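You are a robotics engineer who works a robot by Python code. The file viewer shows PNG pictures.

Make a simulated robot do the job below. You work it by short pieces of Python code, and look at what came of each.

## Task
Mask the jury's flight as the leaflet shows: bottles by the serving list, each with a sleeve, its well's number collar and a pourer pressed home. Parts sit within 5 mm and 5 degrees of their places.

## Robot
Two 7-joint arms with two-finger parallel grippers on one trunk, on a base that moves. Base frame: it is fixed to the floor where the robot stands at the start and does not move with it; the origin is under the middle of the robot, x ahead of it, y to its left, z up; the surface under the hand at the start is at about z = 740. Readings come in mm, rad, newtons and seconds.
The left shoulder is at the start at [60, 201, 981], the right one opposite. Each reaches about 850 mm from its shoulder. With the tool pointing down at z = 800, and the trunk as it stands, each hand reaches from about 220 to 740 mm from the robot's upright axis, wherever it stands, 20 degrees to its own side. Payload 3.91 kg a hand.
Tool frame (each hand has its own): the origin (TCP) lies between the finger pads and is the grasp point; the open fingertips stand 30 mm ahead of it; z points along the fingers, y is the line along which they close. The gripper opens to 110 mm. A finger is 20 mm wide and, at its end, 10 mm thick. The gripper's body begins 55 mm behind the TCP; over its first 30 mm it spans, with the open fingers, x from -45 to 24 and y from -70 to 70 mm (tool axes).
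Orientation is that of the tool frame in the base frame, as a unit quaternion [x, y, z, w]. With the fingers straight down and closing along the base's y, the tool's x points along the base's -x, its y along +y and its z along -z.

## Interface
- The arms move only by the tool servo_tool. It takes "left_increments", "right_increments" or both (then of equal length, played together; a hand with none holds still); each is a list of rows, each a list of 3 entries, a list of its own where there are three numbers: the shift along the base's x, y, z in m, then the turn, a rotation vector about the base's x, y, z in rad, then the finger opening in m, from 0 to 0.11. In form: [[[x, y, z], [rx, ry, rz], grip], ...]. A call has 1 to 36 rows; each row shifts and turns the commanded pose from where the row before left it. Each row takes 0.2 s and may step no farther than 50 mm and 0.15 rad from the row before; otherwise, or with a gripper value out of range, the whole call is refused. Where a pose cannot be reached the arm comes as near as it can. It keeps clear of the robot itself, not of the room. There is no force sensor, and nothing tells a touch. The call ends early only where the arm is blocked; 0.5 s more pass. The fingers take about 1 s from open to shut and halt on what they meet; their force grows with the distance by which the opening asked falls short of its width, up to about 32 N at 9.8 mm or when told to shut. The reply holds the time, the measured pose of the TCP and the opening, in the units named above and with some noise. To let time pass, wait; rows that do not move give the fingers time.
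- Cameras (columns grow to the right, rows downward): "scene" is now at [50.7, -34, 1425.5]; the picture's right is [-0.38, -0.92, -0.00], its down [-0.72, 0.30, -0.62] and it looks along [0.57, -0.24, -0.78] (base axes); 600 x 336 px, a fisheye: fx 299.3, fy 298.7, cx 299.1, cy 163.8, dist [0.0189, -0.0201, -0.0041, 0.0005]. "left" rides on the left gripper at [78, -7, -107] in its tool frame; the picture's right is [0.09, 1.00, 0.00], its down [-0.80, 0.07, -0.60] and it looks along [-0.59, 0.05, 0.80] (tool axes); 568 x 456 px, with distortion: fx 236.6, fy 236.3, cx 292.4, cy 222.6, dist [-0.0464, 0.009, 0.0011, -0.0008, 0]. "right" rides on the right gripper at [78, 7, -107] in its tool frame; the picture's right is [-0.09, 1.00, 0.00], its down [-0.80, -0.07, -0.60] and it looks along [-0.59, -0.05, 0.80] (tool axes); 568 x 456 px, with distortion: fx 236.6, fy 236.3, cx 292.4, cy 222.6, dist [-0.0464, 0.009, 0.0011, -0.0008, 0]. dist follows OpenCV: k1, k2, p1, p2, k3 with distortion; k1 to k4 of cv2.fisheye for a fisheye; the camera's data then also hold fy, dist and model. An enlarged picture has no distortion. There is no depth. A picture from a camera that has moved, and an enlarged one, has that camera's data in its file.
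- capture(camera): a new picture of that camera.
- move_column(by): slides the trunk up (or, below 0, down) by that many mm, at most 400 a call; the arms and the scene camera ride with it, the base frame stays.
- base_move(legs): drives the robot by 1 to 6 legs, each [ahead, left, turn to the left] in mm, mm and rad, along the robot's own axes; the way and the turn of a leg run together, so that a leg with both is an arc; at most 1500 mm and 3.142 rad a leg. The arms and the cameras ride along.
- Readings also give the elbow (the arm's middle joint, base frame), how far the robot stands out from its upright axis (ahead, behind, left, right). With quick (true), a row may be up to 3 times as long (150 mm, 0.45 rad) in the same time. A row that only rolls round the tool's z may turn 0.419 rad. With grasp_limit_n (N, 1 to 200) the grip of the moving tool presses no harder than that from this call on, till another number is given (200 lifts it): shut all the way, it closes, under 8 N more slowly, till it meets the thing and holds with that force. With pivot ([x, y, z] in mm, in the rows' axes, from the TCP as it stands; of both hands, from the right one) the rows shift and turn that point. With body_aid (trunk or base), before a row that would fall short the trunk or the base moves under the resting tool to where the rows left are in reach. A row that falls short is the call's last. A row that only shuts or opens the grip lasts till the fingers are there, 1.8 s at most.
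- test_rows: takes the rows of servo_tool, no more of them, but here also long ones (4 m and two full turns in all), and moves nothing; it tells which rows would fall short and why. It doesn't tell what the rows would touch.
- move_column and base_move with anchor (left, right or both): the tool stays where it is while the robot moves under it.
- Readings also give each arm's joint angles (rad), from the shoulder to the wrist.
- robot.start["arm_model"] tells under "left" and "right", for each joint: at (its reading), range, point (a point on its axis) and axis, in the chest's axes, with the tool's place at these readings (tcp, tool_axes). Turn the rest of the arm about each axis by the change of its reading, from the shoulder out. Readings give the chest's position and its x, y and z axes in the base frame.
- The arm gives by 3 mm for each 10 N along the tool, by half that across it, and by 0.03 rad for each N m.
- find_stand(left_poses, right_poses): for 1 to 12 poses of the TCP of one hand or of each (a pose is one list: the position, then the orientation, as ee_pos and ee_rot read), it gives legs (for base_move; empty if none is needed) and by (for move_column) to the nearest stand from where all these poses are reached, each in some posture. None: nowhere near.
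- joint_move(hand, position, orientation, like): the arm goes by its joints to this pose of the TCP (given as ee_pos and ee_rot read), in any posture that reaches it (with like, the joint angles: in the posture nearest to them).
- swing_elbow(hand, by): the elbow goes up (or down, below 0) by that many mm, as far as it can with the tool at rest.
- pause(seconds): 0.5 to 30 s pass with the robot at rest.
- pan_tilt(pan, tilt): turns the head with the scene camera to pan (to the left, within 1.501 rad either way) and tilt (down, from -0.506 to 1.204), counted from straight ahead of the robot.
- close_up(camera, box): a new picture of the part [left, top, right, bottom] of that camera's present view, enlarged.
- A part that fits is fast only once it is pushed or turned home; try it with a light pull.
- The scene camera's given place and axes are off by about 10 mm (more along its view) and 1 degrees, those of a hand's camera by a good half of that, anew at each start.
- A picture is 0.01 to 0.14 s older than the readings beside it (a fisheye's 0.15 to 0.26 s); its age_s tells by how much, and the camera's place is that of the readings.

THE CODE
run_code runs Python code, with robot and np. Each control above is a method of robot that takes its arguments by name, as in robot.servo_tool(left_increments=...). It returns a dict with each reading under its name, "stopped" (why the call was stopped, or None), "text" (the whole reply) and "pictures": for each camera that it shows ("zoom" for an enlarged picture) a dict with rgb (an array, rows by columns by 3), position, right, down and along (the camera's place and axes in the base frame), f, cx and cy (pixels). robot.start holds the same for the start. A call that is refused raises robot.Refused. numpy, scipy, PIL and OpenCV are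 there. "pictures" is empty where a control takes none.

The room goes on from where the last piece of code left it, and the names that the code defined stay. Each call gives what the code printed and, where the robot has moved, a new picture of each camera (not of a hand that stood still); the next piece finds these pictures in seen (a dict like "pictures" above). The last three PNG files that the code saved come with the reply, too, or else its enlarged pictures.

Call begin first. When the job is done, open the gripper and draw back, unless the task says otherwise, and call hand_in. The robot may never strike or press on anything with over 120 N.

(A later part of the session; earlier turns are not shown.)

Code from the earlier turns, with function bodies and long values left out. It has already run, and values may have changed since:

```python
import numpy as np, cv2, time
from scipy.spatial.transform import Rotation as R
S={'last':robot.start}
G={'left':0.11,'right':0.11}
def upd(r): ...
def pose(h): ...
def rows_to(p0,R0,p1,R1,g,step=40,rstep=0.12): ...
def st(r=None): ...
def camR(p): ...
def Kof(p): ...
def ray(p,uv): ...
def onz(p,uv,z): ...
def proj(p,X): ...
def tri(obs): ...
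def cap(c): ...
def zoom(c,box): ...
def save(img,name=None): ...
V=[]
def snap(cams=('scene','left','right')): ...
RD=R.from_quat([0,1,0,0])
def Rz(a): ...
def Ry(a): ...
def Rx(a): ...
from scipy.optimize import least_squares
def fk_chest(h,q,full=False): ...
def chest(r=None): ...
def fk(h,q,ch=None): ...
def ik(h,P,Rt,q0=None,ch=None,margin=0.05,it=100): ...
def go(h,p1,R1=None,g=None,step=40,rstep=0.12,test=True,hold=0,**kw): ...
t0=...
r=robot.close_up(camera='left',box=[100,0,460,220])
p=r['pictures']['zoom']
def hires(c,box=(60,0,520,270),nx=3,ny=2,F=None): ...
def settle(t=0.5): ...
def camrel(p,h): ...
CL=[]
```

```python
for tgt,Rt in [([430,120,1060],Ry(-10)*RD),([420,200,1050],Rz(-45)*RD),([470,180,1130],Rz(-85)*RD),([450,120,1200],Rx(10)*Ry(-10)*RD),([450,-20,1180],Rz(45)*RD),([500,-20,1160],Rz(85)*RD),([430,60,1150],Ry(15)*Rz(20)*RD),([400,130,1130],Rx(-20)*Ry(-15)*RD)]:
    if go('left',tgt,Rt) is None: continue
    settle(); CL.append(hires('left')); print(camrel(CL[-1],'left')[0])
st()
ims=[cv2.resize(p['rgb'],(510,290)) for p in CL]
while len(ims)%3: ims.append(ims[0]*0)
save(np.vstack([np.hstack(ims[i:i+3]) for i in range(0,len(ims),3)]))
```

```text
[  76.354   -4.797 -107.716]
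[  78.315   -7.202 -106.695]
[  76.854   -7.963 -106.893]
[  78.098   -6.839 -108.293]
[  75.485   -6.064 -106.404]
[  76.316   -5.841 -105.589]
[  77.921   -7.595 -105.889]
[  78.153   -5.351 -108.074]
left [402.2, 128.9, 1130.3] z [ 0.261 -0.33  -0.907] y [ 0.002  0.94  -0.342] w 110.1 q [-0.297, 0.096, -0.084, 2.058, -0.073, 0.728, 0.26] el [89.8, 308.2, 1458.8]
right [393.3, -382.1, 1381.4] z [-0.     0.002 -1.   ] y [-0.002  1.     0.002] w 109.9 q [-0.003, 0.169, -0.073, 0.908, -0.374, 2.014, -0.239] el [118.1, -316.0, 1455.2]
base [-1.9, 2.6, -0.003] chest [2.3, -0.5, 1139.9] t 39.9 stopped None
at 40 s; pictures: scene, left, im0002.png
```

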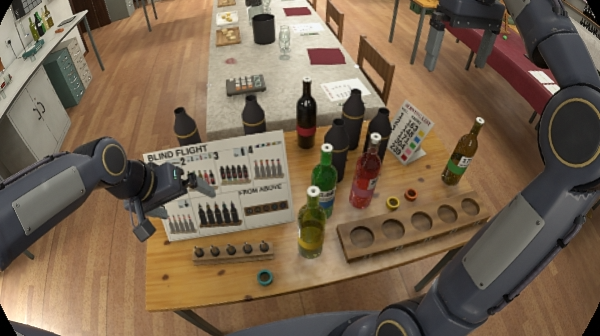

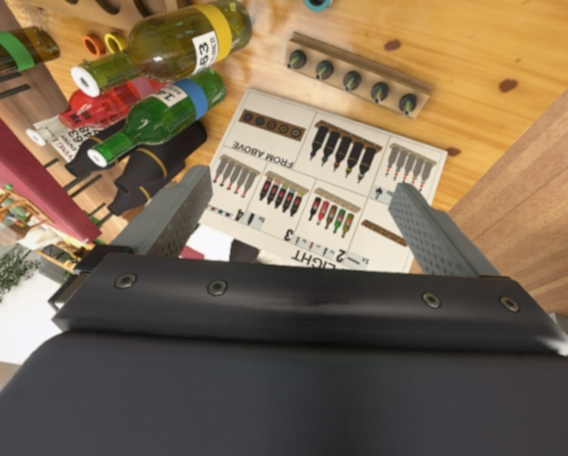

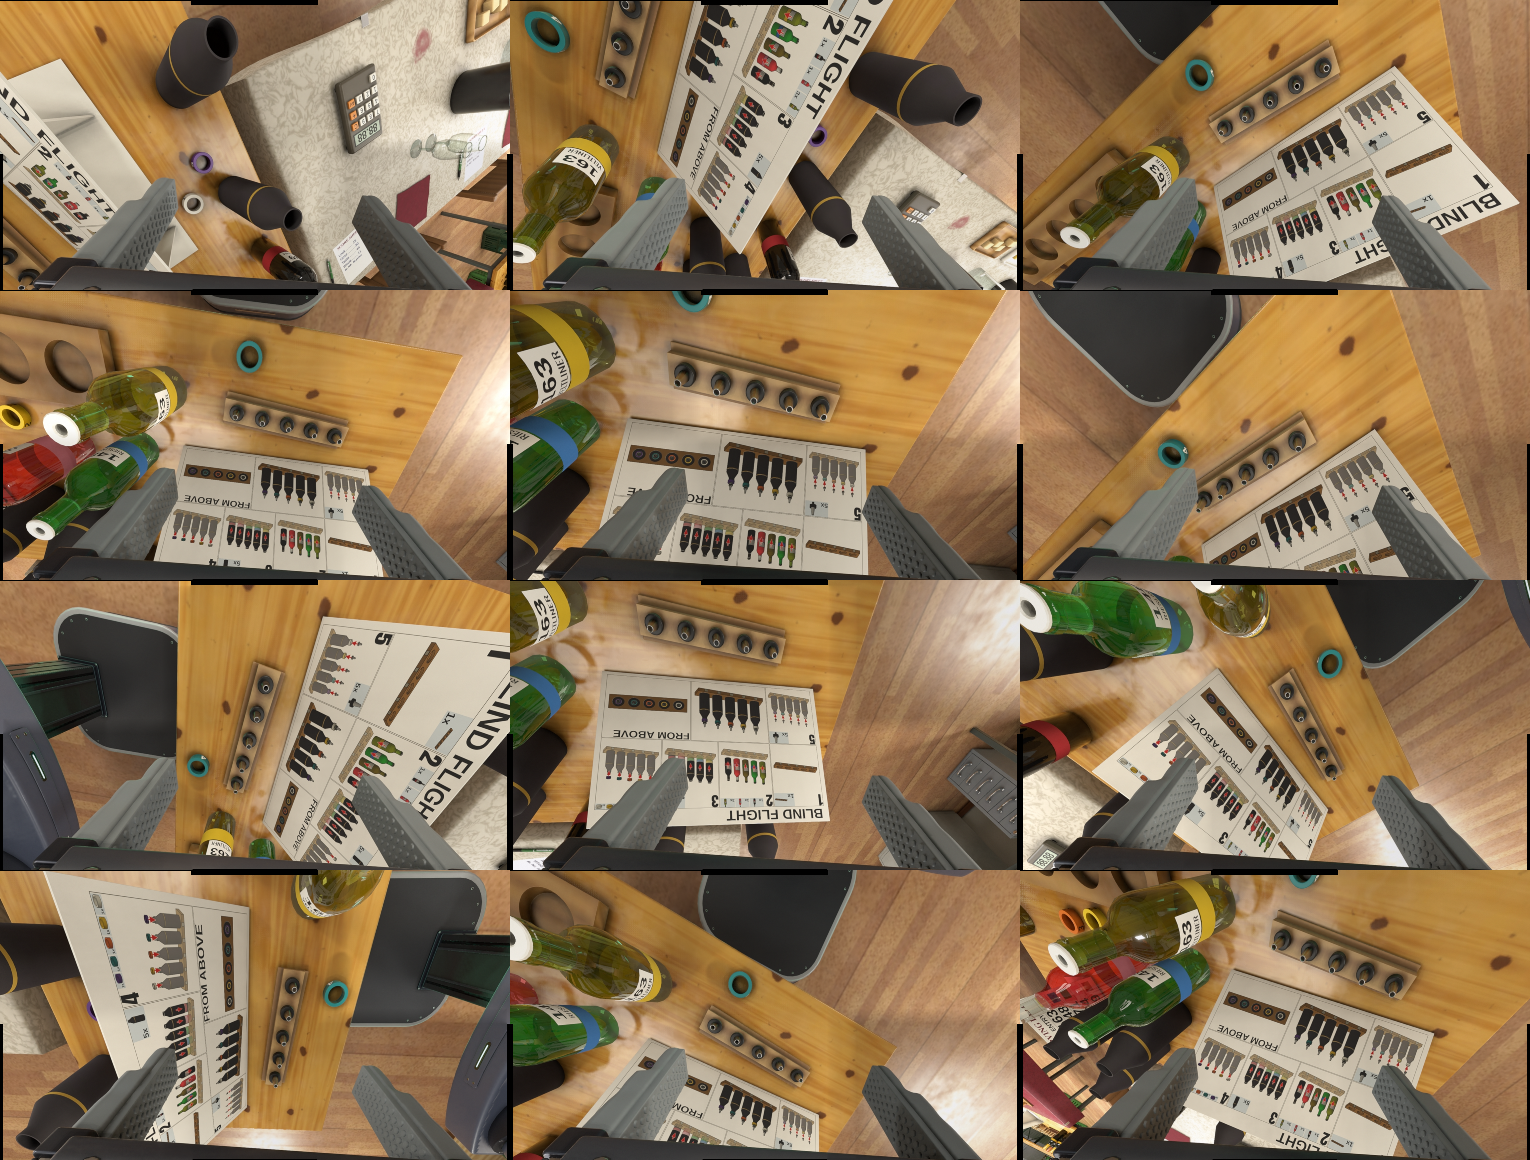

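```python
go('left',[380,420,1200],RD)
CR=[]
for tgt,Rt in [([400,-560,1200],RD),([450,-400,1190],Rz(-30)*RD),([560,-420,1200],Rz(40)*RD),([480,-250,1190],Rz(80)*RD),([450,-60,1170],Rz(45)*RD),([420,30,1160],RD),([450,60,1150],Rz(-40)*RD),([480,40,1160],Rz(-80)*RD),([420,40,1100],Ry(-12)*Rz(10)*RD),([430,-40,1180],Rx(18)*Ry(-10)*RD),([430,0,1160],Ry(12)*Rz(20)*RD)]:
    if go('right',tgt,Rt) is None: continue
    settle(); CR.append(hires('right')); print(camrel(CR[-1],'right')[0])
st()
def sheet(L,n=3,sz=(510,290)):
    ims=[cv2.resize(p['rgb'] if isinstance(p,dict) else p,sz,interpolation=cv2.INTER_AREA) for p in L]
    while len(ims)%n: ims.append(ims[0]*0)
    save(np.vstack([np.hstack(ims[i:i+n]) for i in range(0,len(ims),n)]))
sheet(CR)
```

```text
[  77.684    8.27  -107.284]
[  78.642    6.572 -107.561]
[  77.73    6.47 -105.85]
[  75.928    7.869 -106.06 ]
[  77.866    7.402 -106.858]
[  78.912    6.157 -107.188]
[  78.781    6.849 -107.095]
[  76.039    6.619 -106.817]
[  78.562    8.804 -106.49 ]
[  79.327    5.173 -106.677]
[  79.249    7.003 -107.012]
left [378.0, 421.2, 1200.0] z [-0.     0.002 -1.   ] y [-0.002  1.     0.002] w 110.1 q [0.019, 0.075, -0.349, 1.543, -0.307, 1.401, -0.332] el [87.0, 315.9, 1457.3]
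right [430.8, -0.7, 1159.1] z [-0.212 -0.001 -0.977] y [-0.331  0.941  0.071] w 109.9 q [-0.517, 0.654, 0.084, 1.347, -0.211, 1.518, 0.335] el [237.7, -199.1, 1427.2]
base [-1.9, 2.6, -0.003] chest [1.7, 0.5, 1140.4] t 70.4 stopped None
at 70 s; pictures: scene, right, left, im0003.png
```

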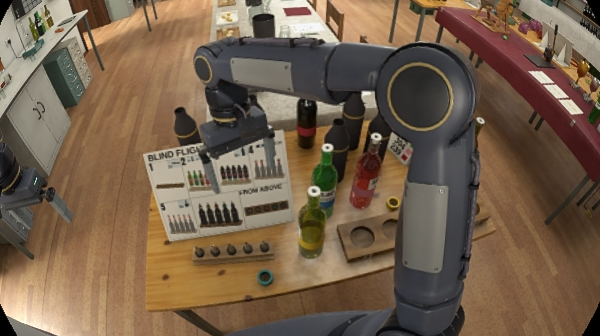

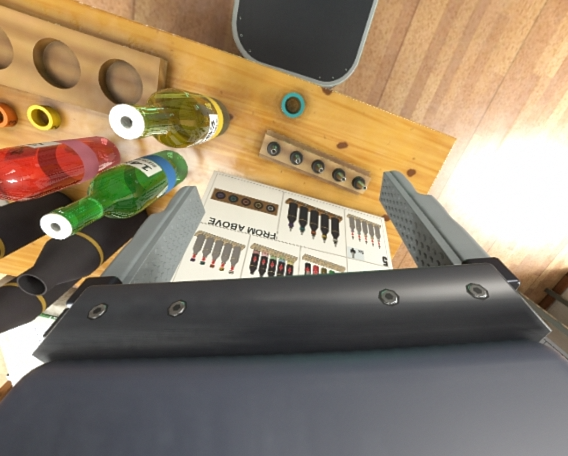

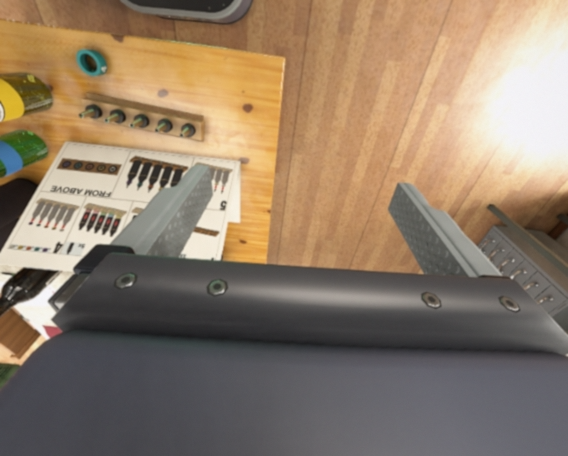

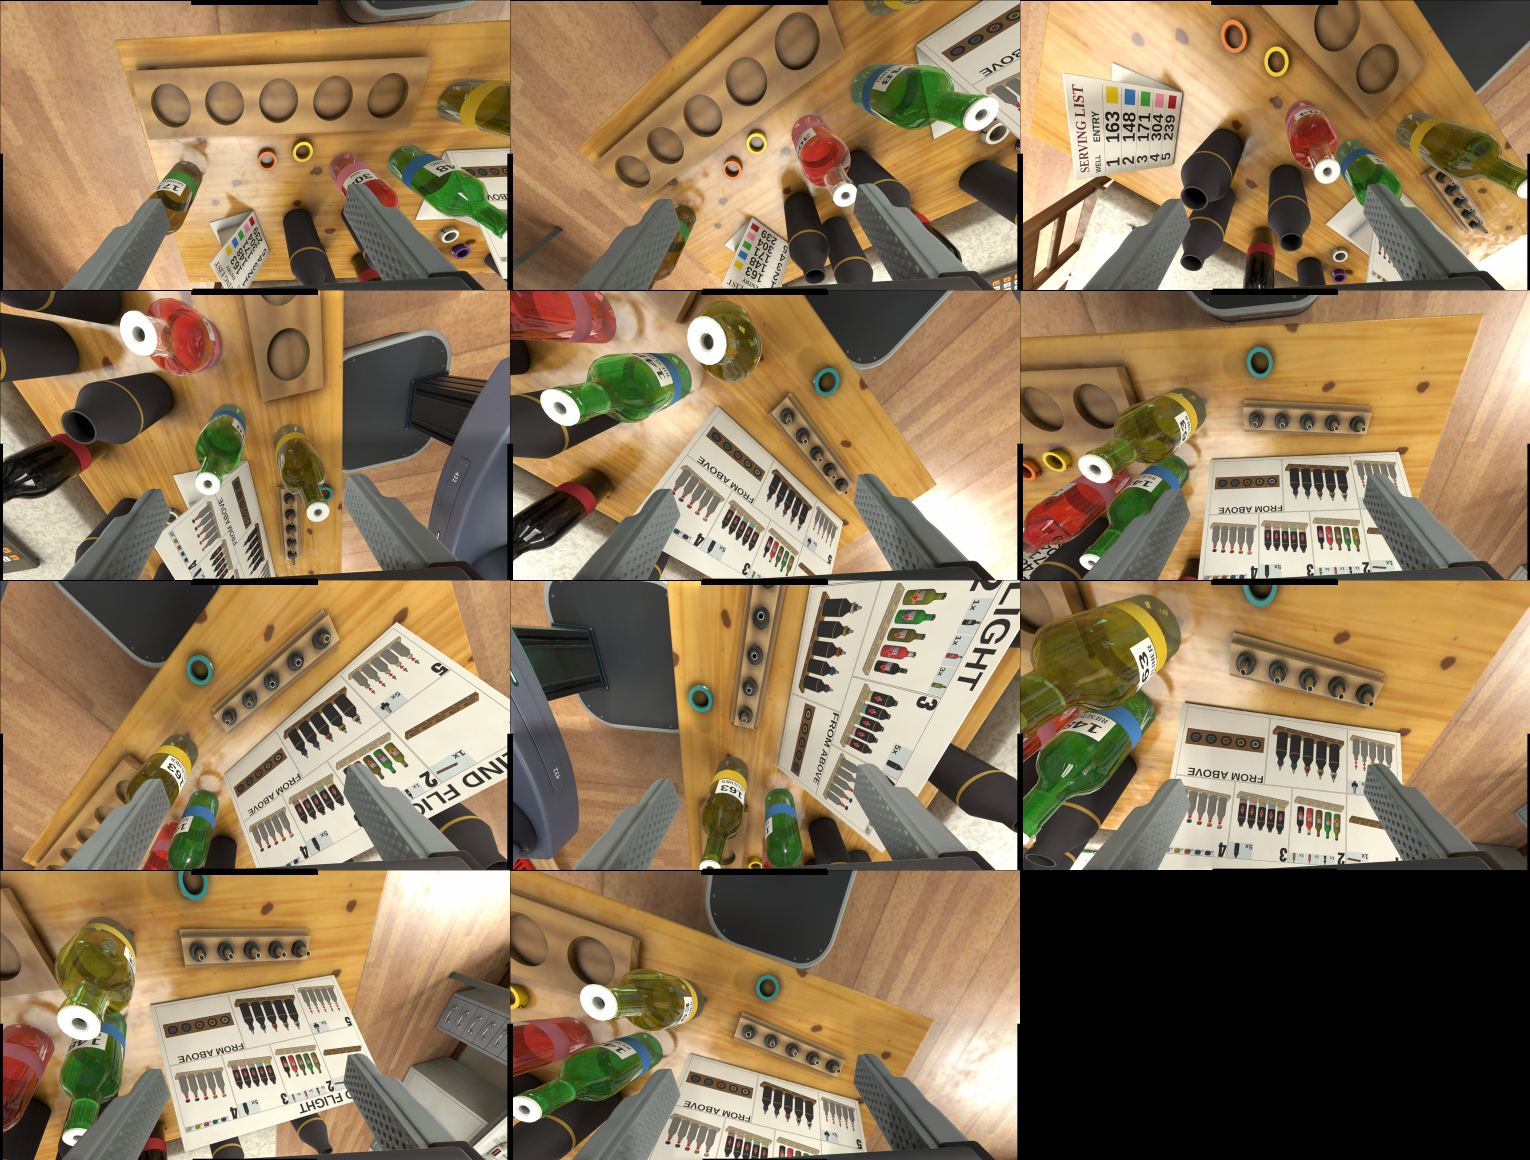

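```python
from scipy.sparse import lil_matrix
import scipy.sparse as sp, scipy.sparse.linalg as spl
ALL=CL+CR
def gmask(L):
    sh=L[0]['rgb'].shape
    stack=np.stack([cv2.GaussianBlur(p['rgb'],(0,0),2).astype(np.float32) for p in L if p['rgb'].shape==sh])
    ch=stack.max(-1)-stack.min(-1)
    warm=(stack[...,0]-stack[...,2]>12).mean(0)
    m=(warm<0.12).astype(np.uint8); m=cv2.morphologyEx(m,cv2.MORPH_OPEN,np.ones((15,15)))
    m=cv2.dilate(m,np.ones((25,25))); return (m==0)
GM={'left':gmask(CL),'right':gmask(CR)}
sift=cv2.SIFT_create(nfeatures=4000,contrastThreshold=0.02)
def feats(p,mask=None):
    g=cv2.cvtColor(p['rgb'],cv2.COLOR_RGB2GRAY)
    m=cv2.erode(p['valid'].astype(np.uint8),np.ones((15,15)))>0
    if mask is not None and mask.shape==m.shape: m&=mask
    k,d=sift.detectAndCompute(g,m.astype(np.uint8)*255)
    d=np.sqrt(d/(d.sum(1,keepdims=True)+1e-9))
    p['kp']=np.array([x.pt for x in k]); p['des']=d.astype(np.float32); p['ks']=np.array([x.size for x in k])
for p in ALL: feats(p,GM[p['cam']])
print([len(p['kp']) for p in ALL])
def match(a,b,tol=14):
    da=ray(a,a['kp']); db=ray(b,b['kp'])
    m=cv2.BFMatcher().knnMatch(a['des'],b['des'],k=2)
    m=np.array([(x.queryIdx,x.trainIdx) for x,y in m if x.distance<0.78*y.distance])
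    if len(m)<12: return np.zeros((0,2),int)
    n=np.cross(da[m[:,0]],db[m[:,1]]); n/=np.linalg.norm(n,axis=1,keepdims=True)
    m=m[np.abs(n@(a['position']-b['position']))<tol*1.5]
    if len(m)<15: return np.zeros((0,2),int)
    na=(a['kp'][m[:,0]]-[a['cx'],a['cy']])/a['f']; nb=(b['kp'][m[:,1]]-[b['cx'],b['cy']])/b['f']
    E,inl=cv2.findEssentialMat(na,nb,np.eye(3),cv2.RANSAC,0.999,1.2/700)
    m=m[inl.ravel()>0]
    return m if len(m)>=12 else np.zeros((0,2),int)
t0=time.time()
MM={(i,j):match(ALL[i],ALL[j]) for i in range(len(ALL)) for j in range(i+1,len(ALL))}
print(time.time()-t0,sum(len(m) for m in MM.values()))
par={}
def find(x):
    while par.setdefault(x,x)!=x:
        par[x]=par[par[x]]; x=par[x]
    return x
for (i,j),m in MM.items():
    for a,b in m: par[find((i,a))]=find((j,b))
tr={}
for x in list(par): tr.setdefault(find(x),[]).append(x)
TR=[t for t in tr.values() if len(t)>=3 and len({v for v,_ in t})==len(t)]
print(len(TR),np.bincount([v for t in TR for v,_ in t]))
save(np.vstack([CL[3]['rgb']*GM['left'][...,None]])[::2,::2])
```

```text
[3531, 3456, 2789, 3223, 2509, 1443, 2625, 3174, 3088, 2759, 2239, 3568, 2591, 3069, 3143, 3267, 3273, 3015, 2778, 2863, 3363, 3455, 2906]
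77.60040974617004 30464
1799 [ 46 383 642 601 465 173 488 723 461 346 351 560  61 102  96 117 479 584 519 355 611 615 424]
at 70 s; pictures: im0004.png
```

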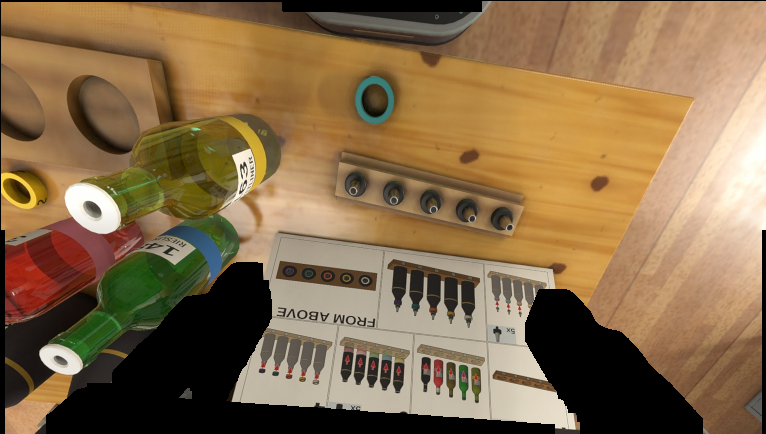

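```python
vi=np.array([v for t in TR for v,_ in t]); ti=np.array([k for k,t in enumerate(TR) for _ in t])
ob=np.array([(ALL[v]['kp'][a]+0.0-[ALL[v]['cx'],ALL[v]['cy']])/ALL[v]['f'] for t in TR for v,a in t])
X0=np.array([tri([(ALL[v],ALL[v]['kp'][a]) for v,a in t])[0] for t in TR])
RC0=np.array([camR(p) for p in ALL]); PC0=np.array([p['position'] for p in ALL],float); hid=np.array([0 if p['cam']=='left' else 1 for p in ALL]); NV=len(ALL)
def skew(v):
    M=np.zeros(v.shape[:-1]+(3,3)); M[...,0,1]=-v[...,2];M[...,0,2]=v[...,1];M[...,1,0]=v[...,2];M[...,1,2]=-v[...,0];M[...,2,0]=-v[...,1];M[...,2,1]=v[...,0]; return M
def BA(sp_=0.7,sr=0.0015,iters=15,fitf=False,PC0=PC0,RC0=RC0):
    X=X0.copy(); D=np.zeros((2,9)); E=np.zeros((NV,6)); NC=18+6*NV
    for it in range(iters):
        dd=D[hid,:6]+E; Rc=RC0@R.from_rotvec(dd[:,3:]).as_matrix(); Pc=PC0+np.einsum('nij,nj->ni',RC0,dd[:,:3])
        c=np.einsum('nji,nj->ni',Rc[vi],X[ti]-Pc[vi]); pr=c[:,:2]/c[:,2:]; 
        r=(pr*(1+D[hid[vi],6:7])+D[hid[vi],7:9]-ob)*700; e=np.linalg.norm(r,axis=1)
        sc_=max(0.5,8*0.6**it); w=1/np.sqrt(1+(e/sc_)**2)/0.7*(c[:,2]>50)
        Jp=np.zeros((len(c),2,3)); Jp[:,0,0]=Jp[:,1,1]=1/c[:,2]; Jp[:,:,2]=-pr/c[:,2:]; Jp*=700*w[:,None,None]
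        JX=Jp@Rc[vi].transpose(0,2,1); Jc=np.concatenate([-Jp,Jp@skew(c)],2)
        Ji=np.concatenate([pr[:,:,None],np.tile(np.eye(2),(len(c),1,1))],2)*700*w[:,None,None]
        n=len(c); rows=np.arange(2*n).reshape(n,2,1)
        def blk(J,col): 
            k=J.shape[2]; return J.ravel(),np.broadcast_to(rows,J.shape).ravel(),np.broadcast_to(col[:,None,None]+np.arange(k),J.shape).ravel()
        B=[blk(Jc,hid[vi]*9),blk(Ji,hid[vi]*9+6),blk(Jc,18+6*vi),blk(JX,NC+3*ti)]
        J=sp.csr_matrix((np.concatenate([b[0] for b in B]),(np.concatenate([b[1] for b in B]),np.concatenate([b[2] for b in B]))),shape=(2*n,NC+3*len(X)))
        pw=np.r_[np.tile([1/10]*3+[1/0.03]*3+[1/0.02 if fitf else 1e6]*3,2),np.tile([1/sp_]*3+[1/sr]*3,NV),np.full(3*len(X),1e-3)]**2
        x=np.r_[D.ravel(),E.ravel(),np.zeros(3*len(X))]
        H=(J.T@J+sp.diags(pw)).tocsc(); g=J.T@(r*w[:,None]).ravel()+pw*x
        Hcc=H[:NC,:NC].toarray(); Hcx=H[:NC,NC:].toarray(); Hb=np.zeros((len(X),3,3)); np.add.at(Hb,ti,JX.transpose(0,2,1)@JX); Hb+=1e-6*np.eye(3); Hi=np.linalg.inv(Hb)
        W=np.einsum('cni,nij->cnj',Hcx.reshape(NC,-1,3),Hi).reshape(NC,-1); Sg=Hcc-W@Hcx.T
        dc=-np.linalg.solve(Sg,g[:NC]-W@g[NC:]); dx=-np.einsum('nij,nj->ni',Hi,(g[NC:]+Hcx.T@dc).reshape(-1,3))
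        D+=dc[:18].reshape(2,9); E+=dc[18:].reshape(NV,6); X+=np.clip(dx,-100,100)
    return D,E,X,e,np.sqrt(np.diag(np.linalg.inv(Sg))[:18]).reshape(2,9)
np.set_printoptions(precision=4)
for ff in (False,True):
    D,E,X,e,sd=BA(fitf=ff); print(D,'\nsd',sd,'\nmed',np.median(e),'Erms',E.std(0))
D,E,X,e,sd=BA(); print(E)
```

```text
[[-5.5396  2.24   10.7356 -0.0002 -0.0062 -0.0066 -0.      0.      0.    ]
 [ 0.0392  0.0236 10.6493 -0.0005  0.013  -0.0049  0.     -0.     -0.    ]] 
sd [[0.3165 0.5793 0.7634 0.0006 0.0007 0.0009 0.     0.     0.    ]
 [0.3347 0.5849 0.783  0.0006 0.0007 0.0009 0.     0.     0.    ]] 
med 0.21881262605457846 Erms [0.5903 0.5495 0.5326 0.0007 0.0009 0.0009]
[[-5.5276  2.2572 10.5979 -0.0005 -0.0063 -0.0067  0.0004 -0.      0.0003]
 [-0.0678  0.0447 10.43   -0.0006  0.0129 -0.005   0.0006 -0.0005  0.0001]] 
sd [[0.3224 0.5822 0.782  0.0006 0.0007 0.0009 0.0004 0.0003 0.0004]
 [0.3433 0.5884 0.8067 0.0007 0.0008 0.0009 0.0005 0.0003 0.0004]] 
med 0.21859046244010247 Erms [0.5846 0.5506 0.5255 0.0007 0.0009 0.0009]
[[ 0.0312  0.3612 -0.1974 -0.0009 -0.0002 -0.0001]
 [ 0.0202  0.3966  0.569  -0.0012  0.0003  0.0009]
 [-0.9612  0.3397  0.0578  0.0001  0.0003 -0.0007]
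 [ 0.383   0.544   1.2255 -0.0004  0.0002 -0.0003]
 [-0.5008 -0.6235 -0.0407 -0.0005  0.0018 -0.0007]
 [-0.0556 -0.095   0.4688 -0.0002 -0.0003 -0.0006]
 [ 0.0201 -0.6988 -0.5293  0.0013 -0.0003 -0.0016]
 [ 0.1555 -0.5509  0.604   0.0001 -0.0002  0.0015]
 [ 1.0949 -0.6735 -0.5837 -0.0001  0.     -0.0005]
 [ 0.05    0.3381 -0.8437 -0.     -0.0013 -0.0003]
 [ 0.019   0.8326 -0.8233  0.001   0.0004  0.0015]
 [-0.2835 -0.1596  0.1457  0.0007 -0.0008  0.0008]
 [-0.4745 -0.3133 -0.0229  0.0007 -0.0012  0.0004]
 [ 0.5378  0.1383  0.6259 -0.     -0.0001  0.0004]
 [ 0.4538  0.1574  0.0501  0.0004  0.001   0.0003]
 [-0.5677 -0.7137 -0.6599  0.0008  0.0002 -0.0003]
 [ 0.5483 -0.4947  0.5573 -0.0014  0.0007  0.0018]
 [ 0.6028  0.5024 -0.2429  0.0003  0.0004 -0.0016]
 [-0.2294  0.031   0.3959 -0.0008  0.001   0.0004]
 [-1.2496 -1.0307 -0.57    0.0004  0.0009 -0.0007]
 [-0.9888  0.2174 -0.4608 -0.0001 -0.0025  0.0004]
 [ 0.9558  0.3195 -0.001   0.0002 -0.0003  0.    ]
 [ 0.4118  1.1864  0.3805 -0.0005 -0.0001 -0.0011]]
at 70 s; pictures: none, as the robot has not moved
```

```python
DEL={'left':D[0,:6].copy(),'right':D[1,:6].copy(),'scene':np.zeros(6)}
def fix(p,extra=None,cam=None):
    if 'raw' not in p: p['raw']=(np.array(p['position'],float),camR(p))
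    if cam: p['cam']=cam
    P_,R_=p['raw']; d=DEL[p['cam']]+(extra if extra is not None else 0)
    Rn=R_@R.from_rotvec(d[3:]).as_matrix(); p['position']=P_+R_@d[:3]; p['right'],p['down'],p['along']=Rn.T
    return p
for i,p in enumerate(ALL): fix(p,E[i])
BAX=X.copy()
err=np.zeros(len(X)); np.maximum.at(err,ti,e); good=err<1
zz=X[good,2]; print('table z',np.median(zz[(zz>730)&(zz<750)]),np.percentile(zz[(zz>730)&(zz<750)],[10,25,75,90]),'floor',np.median(zz[np.abs(zz)<40]))
# camera in tool frame
CT={}
for h,L in (('left',CL),('right',CR)):
    a=[camrel(p,h) for p in L]; CT[h]=(np.mean([x[0] for x in a],0),R.from_matrix([x[1] for x in a]).mean().as_matrix())
    print(h,CT[h],np.std([x[0] for x in a],0),np.std([R.from_matrix(CT[h][1].T@x[1]).as_rotvec() for x in a],0))
def ortho(p,z,x0,x1,y0,y1,s=1.0):
    xs=np.arange(x1,x0,-1/s); ys=np.arange(y1,y0,-1/s); YY,XX=np.meshgrid(ys,xs)
    Pw=np.stack([XX,YY,np.full_like(XX,z)],-1).reshape(-1,3); c=(Pw-p['position'])@camR(p)
    uv=(c[:,:2]/np.maximum(c[:,2:],1)*p['f']+[p['cx'],p['cy']]) if not p.get('model') else proj(p,Pw)
    uv=uv.reshape(XX.shape+(2,)).astype(np.float32)
    return cv2.remap(p['rgb'],uv[...,0],uv[...,1],cv2.INTER_CUBIC)
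save(CR[2]['rgb']); save(CR[0]['rgb']); save(CR[3]['rgb'])
```

```text
table z 739.885115571471 [738.3636 739.3802 741.7317 744.0848] floor -3.786792595847356
left (array([ 68.8922, -11.385 , -99.6121]), array([[ 0.0896, -0.7999, -0.5933],
       [ 0.9959,  0.0774,  0.046 ],
       [ 0.0091, -0.5951,  0.8036]])) [0.7578 0.8998 0.6678] [0.0009 0.0012 0.0009]
right (array([ 71.7366,   6.4994, -98.253 ]), array([[-0.0762, -0.8013, -0.5934],
       [ 0.9971, -0.0659, -0.0391],
       [-0.0078, -0.5947,  0.8039]])) [0.6047 0.7299 0.5315] [0.001  0.0015 0.001 ]
at 70 s; pictures: im0005.png, im0006.png, im0007.png
```

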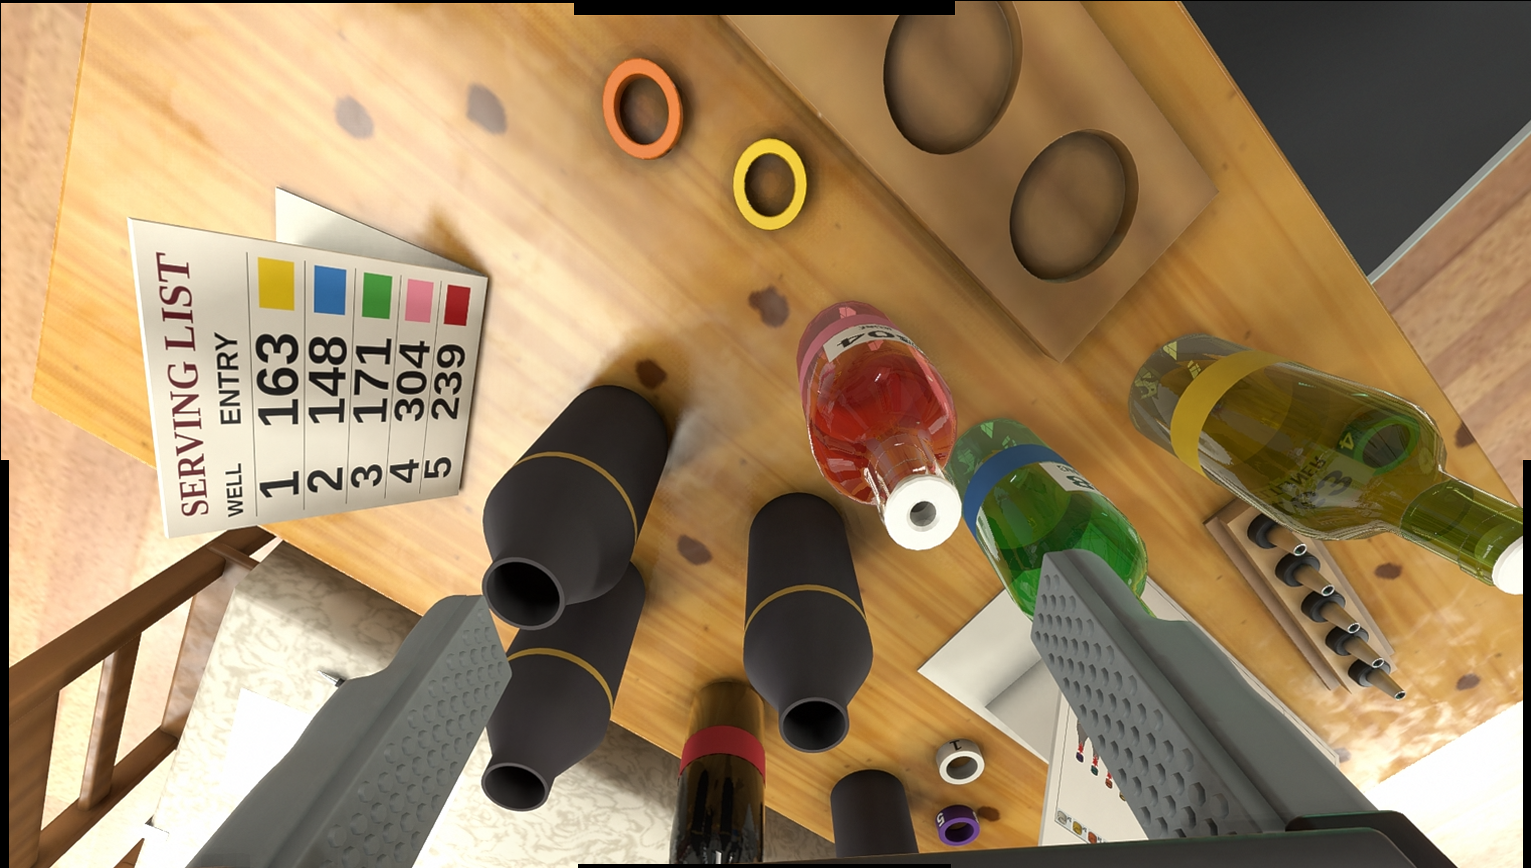

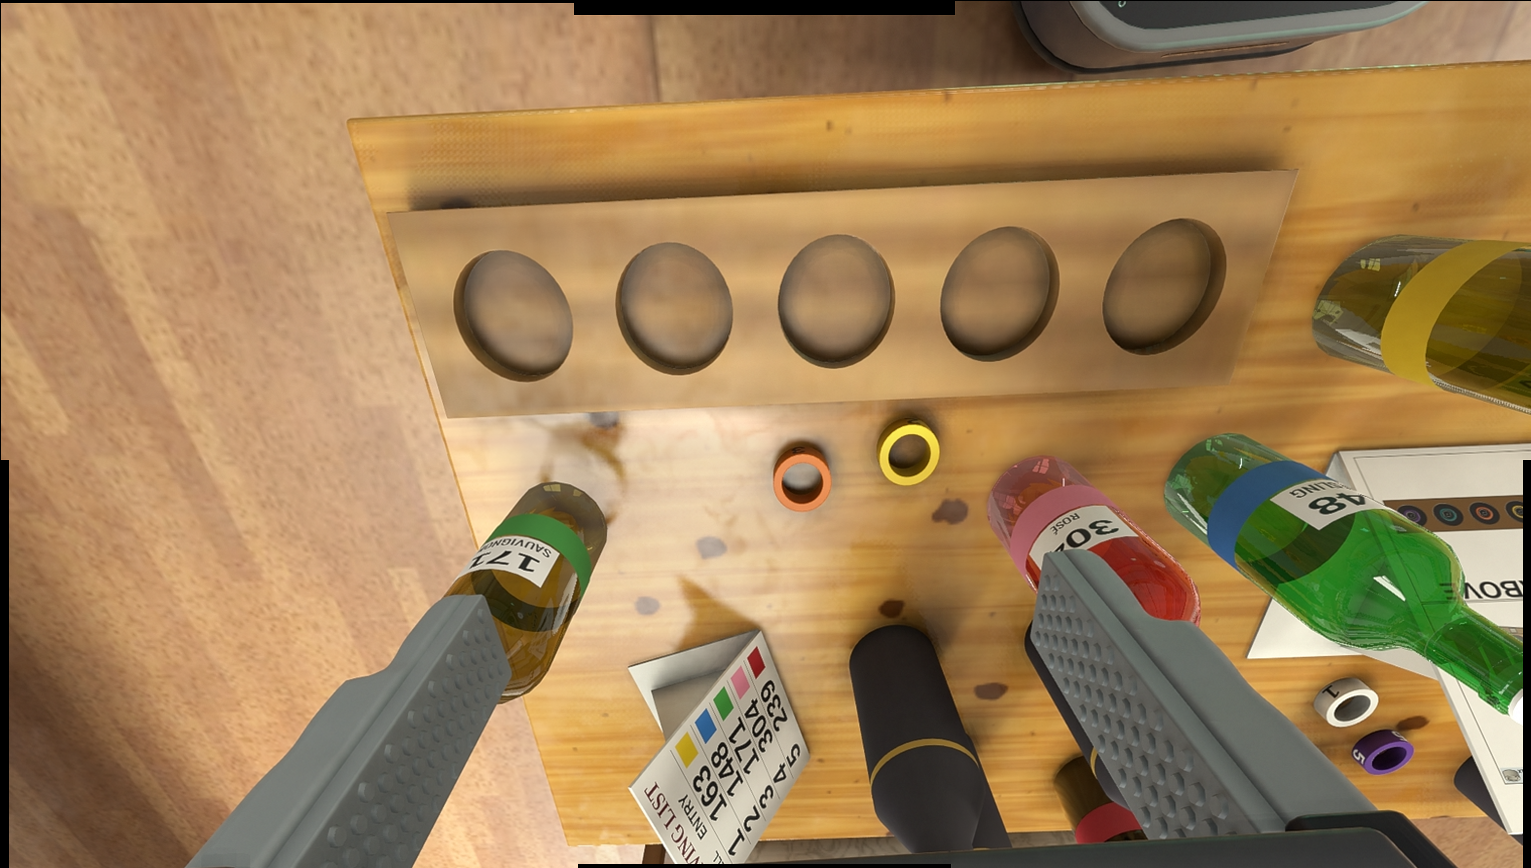

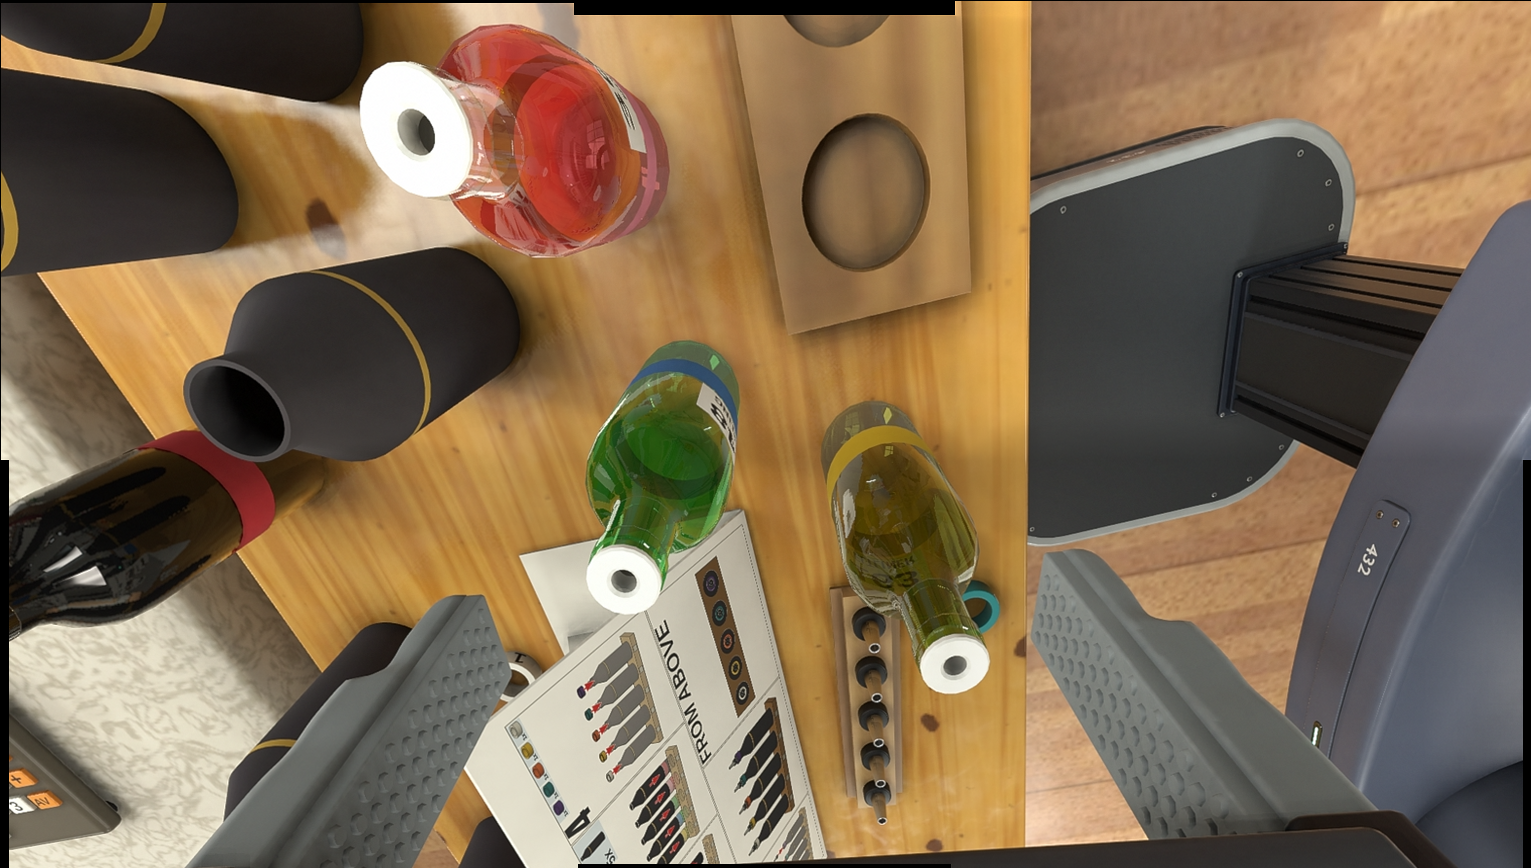

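```python
np.set_printoptions(precision=2)
from scipy.ndimage import map_coordinates
def pj(p,X):
    if p.get('model'): return np.atleast_2d(proj(p,X))
    c=(np.atleast_2d(X)-p['position'])@camR(p); return c[:,:2]/c[:,2:]*p['f']+[p['cx'],p['cy']]
def circ(c,r,n=72,ax=None):
    a=np.arange(n)*2*np.pi/n; u=np.array([1.,0,0]);v=np.array([0,1.,0])
    if ax is not None:
        ax=np.array(ax,float)/np.linalg.norm(ax); u=u-ax*(u@ax); u/=np.linalg.norm(u); v=np.cross(ax,u)
    return np.array(c)+r*(np.cos(a)[:,None]*u+np.sin(a)[:,None]*v)
def edgepts(p,c,r,w,pol=0,n=72,thr=4,ax=None):
    uv=pj(p,circ(c,r,n,ax)); t=np.roll(uv,-1,0)-np.roll(uv,1,0); nr=np.c_[t[:,1],-t[:,0]]; nr/=np.linalg.norm(nr,axis=1,keepdims=True)
    nr*=np.sign(((uv-uv.mean(0))*nr).sum(1))[:,None]
    if 'sm' not in p: p['sm']=cv2.GaussianBlur(p['rgb'].astype(np.float32),(0,0),0.8)
    s=np.arange(-w,w+.01,0.25); Q=uv[:,None]+nr[:,None]*s[None,:,None]
    I=np.stack([map_coordinates(p['sm'][...,k],[Q[...,1],Q[...,0]],order=1,mode='nearest') for k in range(3)],-1)
    g=(I[:,4:]-I[:,:-4]); s2=s[2:-2]
    m=np.linalg.norm(g,axis=-1) if pol==0 else pol*g.sum(-1)/1.732
    m=cv2.GaussianBlur(m.astype(np.float32),(7,1),1.2)
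    k=m.argmax(1); ok=(m.max(1)>thr)&(k>0)&(k<len(s2)-1)
    H,W=p['rgb'].shape[:2]; ok&=(uv[:,0]>5)&(uv[:,0]<W-5)&(uv[:,1]>5)&(uv[:,1]<H-5)
    return uv+nr*s2[k][:,None],nr,ok
def fitc(views,c,r,pol=0,ws=(8,4,2.5,2),fixz=False,fixr=False,show=False,sel=None,ax=None,thr=4):
    x=np.r_[np.array(c,float),r]; free=[0,1]+([] if fixz else [2])+([] if fixr else [3])
    for w in ws:
        Ed=[edgepts(p,x[:3],x[3],w,pol,ax=ax,thr=thr) for p in views]
        if sel is not None: Ed=[(a,b,o&sel) for a,b,o in Ed]
        def res(y):
            xx=x.copy(); xx[free]=y
            return np.concatenate([((pj(p,circ(xx[:3],xx[3],ax=ax))-q)*nr).sum(1)[ok] for p,(q,nr,ok) in zip(views,Ed)])
        s=least_squares(res,x[free],loss='cauchy',f_scale=max(0.5,w/6)); x[free]=s.x
    if show is not False:
        for p in views: show.append(crop(p,x[:3],x[3]*1.8,[(x[:3],x[3],ax)]))
    return x,round(float(np.median(np.abs(s.fun))),2),len(s.fun)
def crop(p,c,rad,cs=(),sz=250,pts=()):
    u=pj(p,c)[0]; h=rad*p['f']/max(1,(np.array(c)-p['position'])@p['along']); s=sz/(2*h)
    M=np.array([[s,0,sz/2-s*u[0]],[0,s,sz/2-s*u[1]]]); im=cv2.warpAffine(p['rgb'],M,(sz,sz),flags=cv2.INTER_CUBIC)
    for cc in cs:
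        for q in pj(p,circ(cc[0],cc[1],36,cc[2] if len(cc)>2 else None)):
            q=M@np.r_[q,1]; cv2.circle(im,(int(round(q[0]*16)),int(round(q[1]*16))),16,(255,0,255),-1,cv2.LINE_AA,4)
    for q in pts:
        q=M@np.r_[pj(p,q)[0],1]; cv2.drawMarker(im,(int(round(q[0])),int(round(q[1]))),(0,255,255),cv2.MARKER_CROSS,10,1)
    return im
O={}
a,b,c=CR[2],CR[0],CR[3]
for nm,o in {'b4':[(a,(922,512)),(c,(416,130))],'b2':[(c,(624,579)),(CL[3],(120,718))],'b1':[(c,(955,664)),(CL[3],(184,415))],
  'w1':[(a,(1074,205)),(b,(1164,286)),(c,(866,192))],'s1':[(a,(814,724)),(c,(238,408))],'c2':[(a,(770,184)),(b,(909,455))],'c3':[(a,(641,108)),(b,(802,482))],
  'c1':[(a,(961,765)),(b,(1351,707))],'c5':[(a,(959,831)),(b,(1390,756))],'c4':[(CL[3],(749,199)),(c,(975,610))],'p1':[(CL[3],(707,380)),(c,(875,648)),(a,(1300,549))],'p5':[(CL[3],(1019,453)),(c,(882,820)),(a,(1400,694))],
  'rk1':[(a,(1218,190)),(b,(1298,169)),(c,(971,291))]}.items():
    O[nm],res=tri(o); print(nm,O[nm],res)
```

```text
b4 [ 547.63 -355.43 1042.46] [0.08 0.08]
b2 [ 541.68 -215.28 1042.41] [0.2 0.2]
b1 [ 420.65 -143.45 1042.27] [0.3 0.3]
w1 [ 399.19 -302.69  775.61] [0.33 1.27 1.18]
s1 [ 678.33 -302.75  995.41] [0.2 0.2]
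c2 [ 497.96 -459.24  760.14] [0.07 0.07]
c3 [ 512.61 -541.21  758.96] [0.38 0.38]
c1 [770.89 -26.53 761.25] [0.35 0.35]
c5 [847.17  48.87 751.93] [0.57 0.57]
c4 [355.51   9.75 755.13] [0.84 0.84]
p1 [446.08  -6.85 805.65] [0.23 0.25 0.15]
p5 [470.43 191.73 805.2 ] [0.03 0.45 0.44]
rk1 [ 343.09 -236.32  773.08] [0.66 0.38 0.31]
at 70 s; pictures: none, as the robot has not moved
```

```python
sh=[]
print('b1 hole',fitc([c,CL[3],CR[4],CR[5]],O['b1'],4.8,pol=1,show=sh))
print('b1 cap',fitc([c,CL[3],CR[4],CR[5]],O['b1'],14,pol=-1,show=sh))
print('s1 out',fitc([a,c],O['s1'],19.5,pol=-1,show=sh,ws=(4,3,2)))
print('s1 in',fitc([a,c],O['s1'],17.5,pol=1,show=sh,ws=(4,3,2)))
print('c2 out',fitc([a,b,CR[1]],O['c2'],22,show=sh))
print('c2 in',fitc([a,b,CR[1]],O['c2'],15.5,pol=1,show=sh))
print('w1',fitc([a,b,c,CR[1],CL[3]],[399,-302.5,773],39,pol=1,show=sh))
sheet(sh,6,(250,250))
for i,uv in enumerate([(1164,286),(999,294),(836,301),(674,308),(513,316)]): print(i+1,onz(b,uv,772))
print('sleeves',onz(a,[(814,724),(524,593),(514,786)],995.4))
print('table',onz(b,[(347,119),(567,843),(1500,62)],740),onz(CL[3],[(1388,197)],740))
print('rack',onz(b,[(388,213),(1298,169),(1231,381),(447,418)],772))
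print('list',onz(b,[(629,665),(761,631),(810,755)],742),tri([(a,(128,217)),(b,(629,789))]))
```

```text
b1 hole (array([ 421.06, -143.38, 1042.95,    4.9 ]), 0.24, 288)
b1 cap (array([ 421.05, -143.32, 1043.51,   14.27]), 0.22, 264)
s1 out (array([ 680.42, -301.41,  994.11,   19.45]), 0.05, 77)
s1 in (array([ 680.37, -301.42,  994.18,   17.09]), 0.01, 144)
c2 out (array([ 498.59, -459.11,  758.93,   22.48]), 0.25, 216)
c2 in (array([ 498.57, -459.1 ,  759.02,   15.91]), 0.23, 216)
w1 (array([ 400.59, -300.98,  773.68,   38.23]), 0.25, 351)
1 [ 398.69 -300.11  772.  ]
2 [ 394.89 -406.69  772.  ]
3 [ 390.59 -512.88  772.  ]
4 [ 386.3  -619.21  772.  ]
5 [ 382.61 -725.85  772.  ]
sleeves [[ 678.56 -302.63  995.4 ]
 [ 695.68 -464.13  995.4 ]
 [ 815.73 -417.59  995.4 ]]
table [[ 274.23 -805.8   740.  ]
 [ 915.87 -832.25  740.  ]
 [ 301.29 -114.38  740.  ]] [320.89 388.63 740.  ]
rack [[ 322.14 -785.63  772.  ]
 [ 343.14 -235.22  772.  ]
 [ 460.88 -238.66  772.  ]
 [ 441.85 -791.66  772.  ]]
list [[ 678.89 -712.29  742.  ]
 [ 652.17 -584.89  742.  ]
 [ 804.49 -546.83  742.  ]] (array([ 672.78, -682.56,  920.64]), array([0.35, 0.35]))
at 70 s; pictures: im0008.png
```

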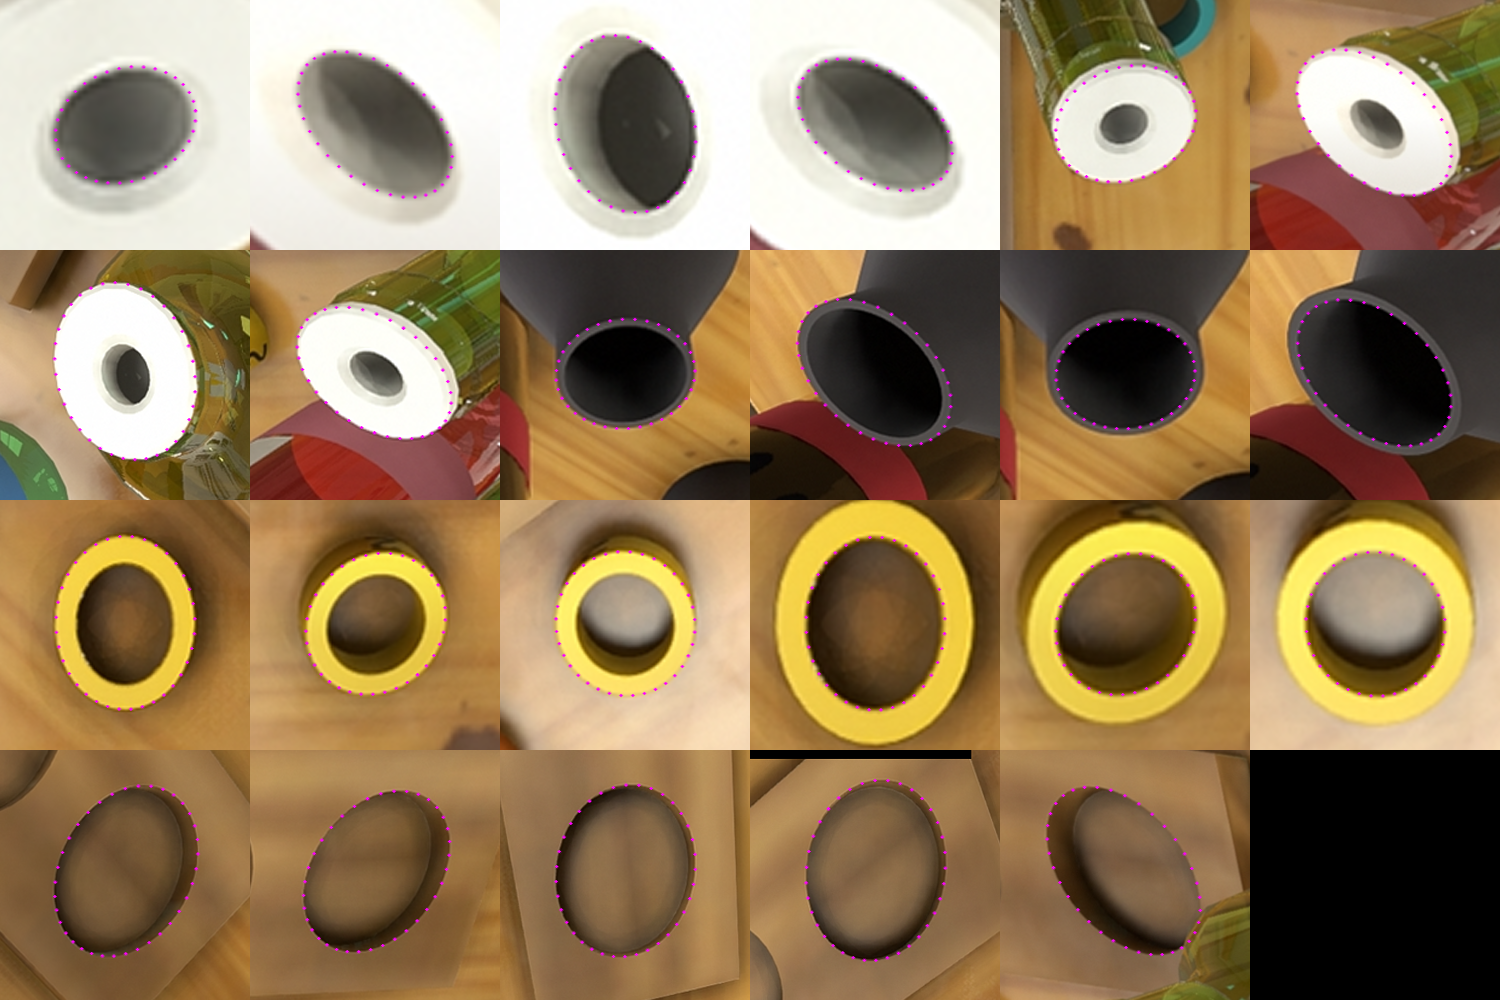

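```python
def look(h,box=(60,0,520,270),nx=3,ny=2,F=None):
    p=hires(h,box,nx,ny,F); return fix(p)
go('right',[520,-250,1230],RD); go('right',[640,-300,1200],Ry(-12)*RD); settle(); e1=look('right')
go('right',[520,-600,1200],Rz(-60)*RD); settle(); e2=look('right')
go('right',[420,-640,1180],Rz(-15)*RD); settle(); e3=look('right')
go('right',[330,-600,1300],RD); settle()
s1=hires('scene',(140,60,500,300),3,2); print(s1['rgb'].shape,s1['f'])
save(e1['rgb']); save(e2['rgb']); save(s1['rgb'])
```

```text
NOT MOVED: right hand would fall short: row 9 (row 9: joint 4 at its end (1 is at the shoulder); short by 21.0 mm and 0.07 rad; no clear posture reaches the last pose from here; it does with the base 100.0 mm ahead and 0.0 to the left; it does with the tool turned by [-0.14, -0.506, 0.0] rad about the base axes; with body_aid the robot looks for a place from which the rows are in reach)
(1265, 1731, 3) 1092.5833333333333
at 81 s; pictures: scene, right, im0009.png, im0010.png, im0011.png
```

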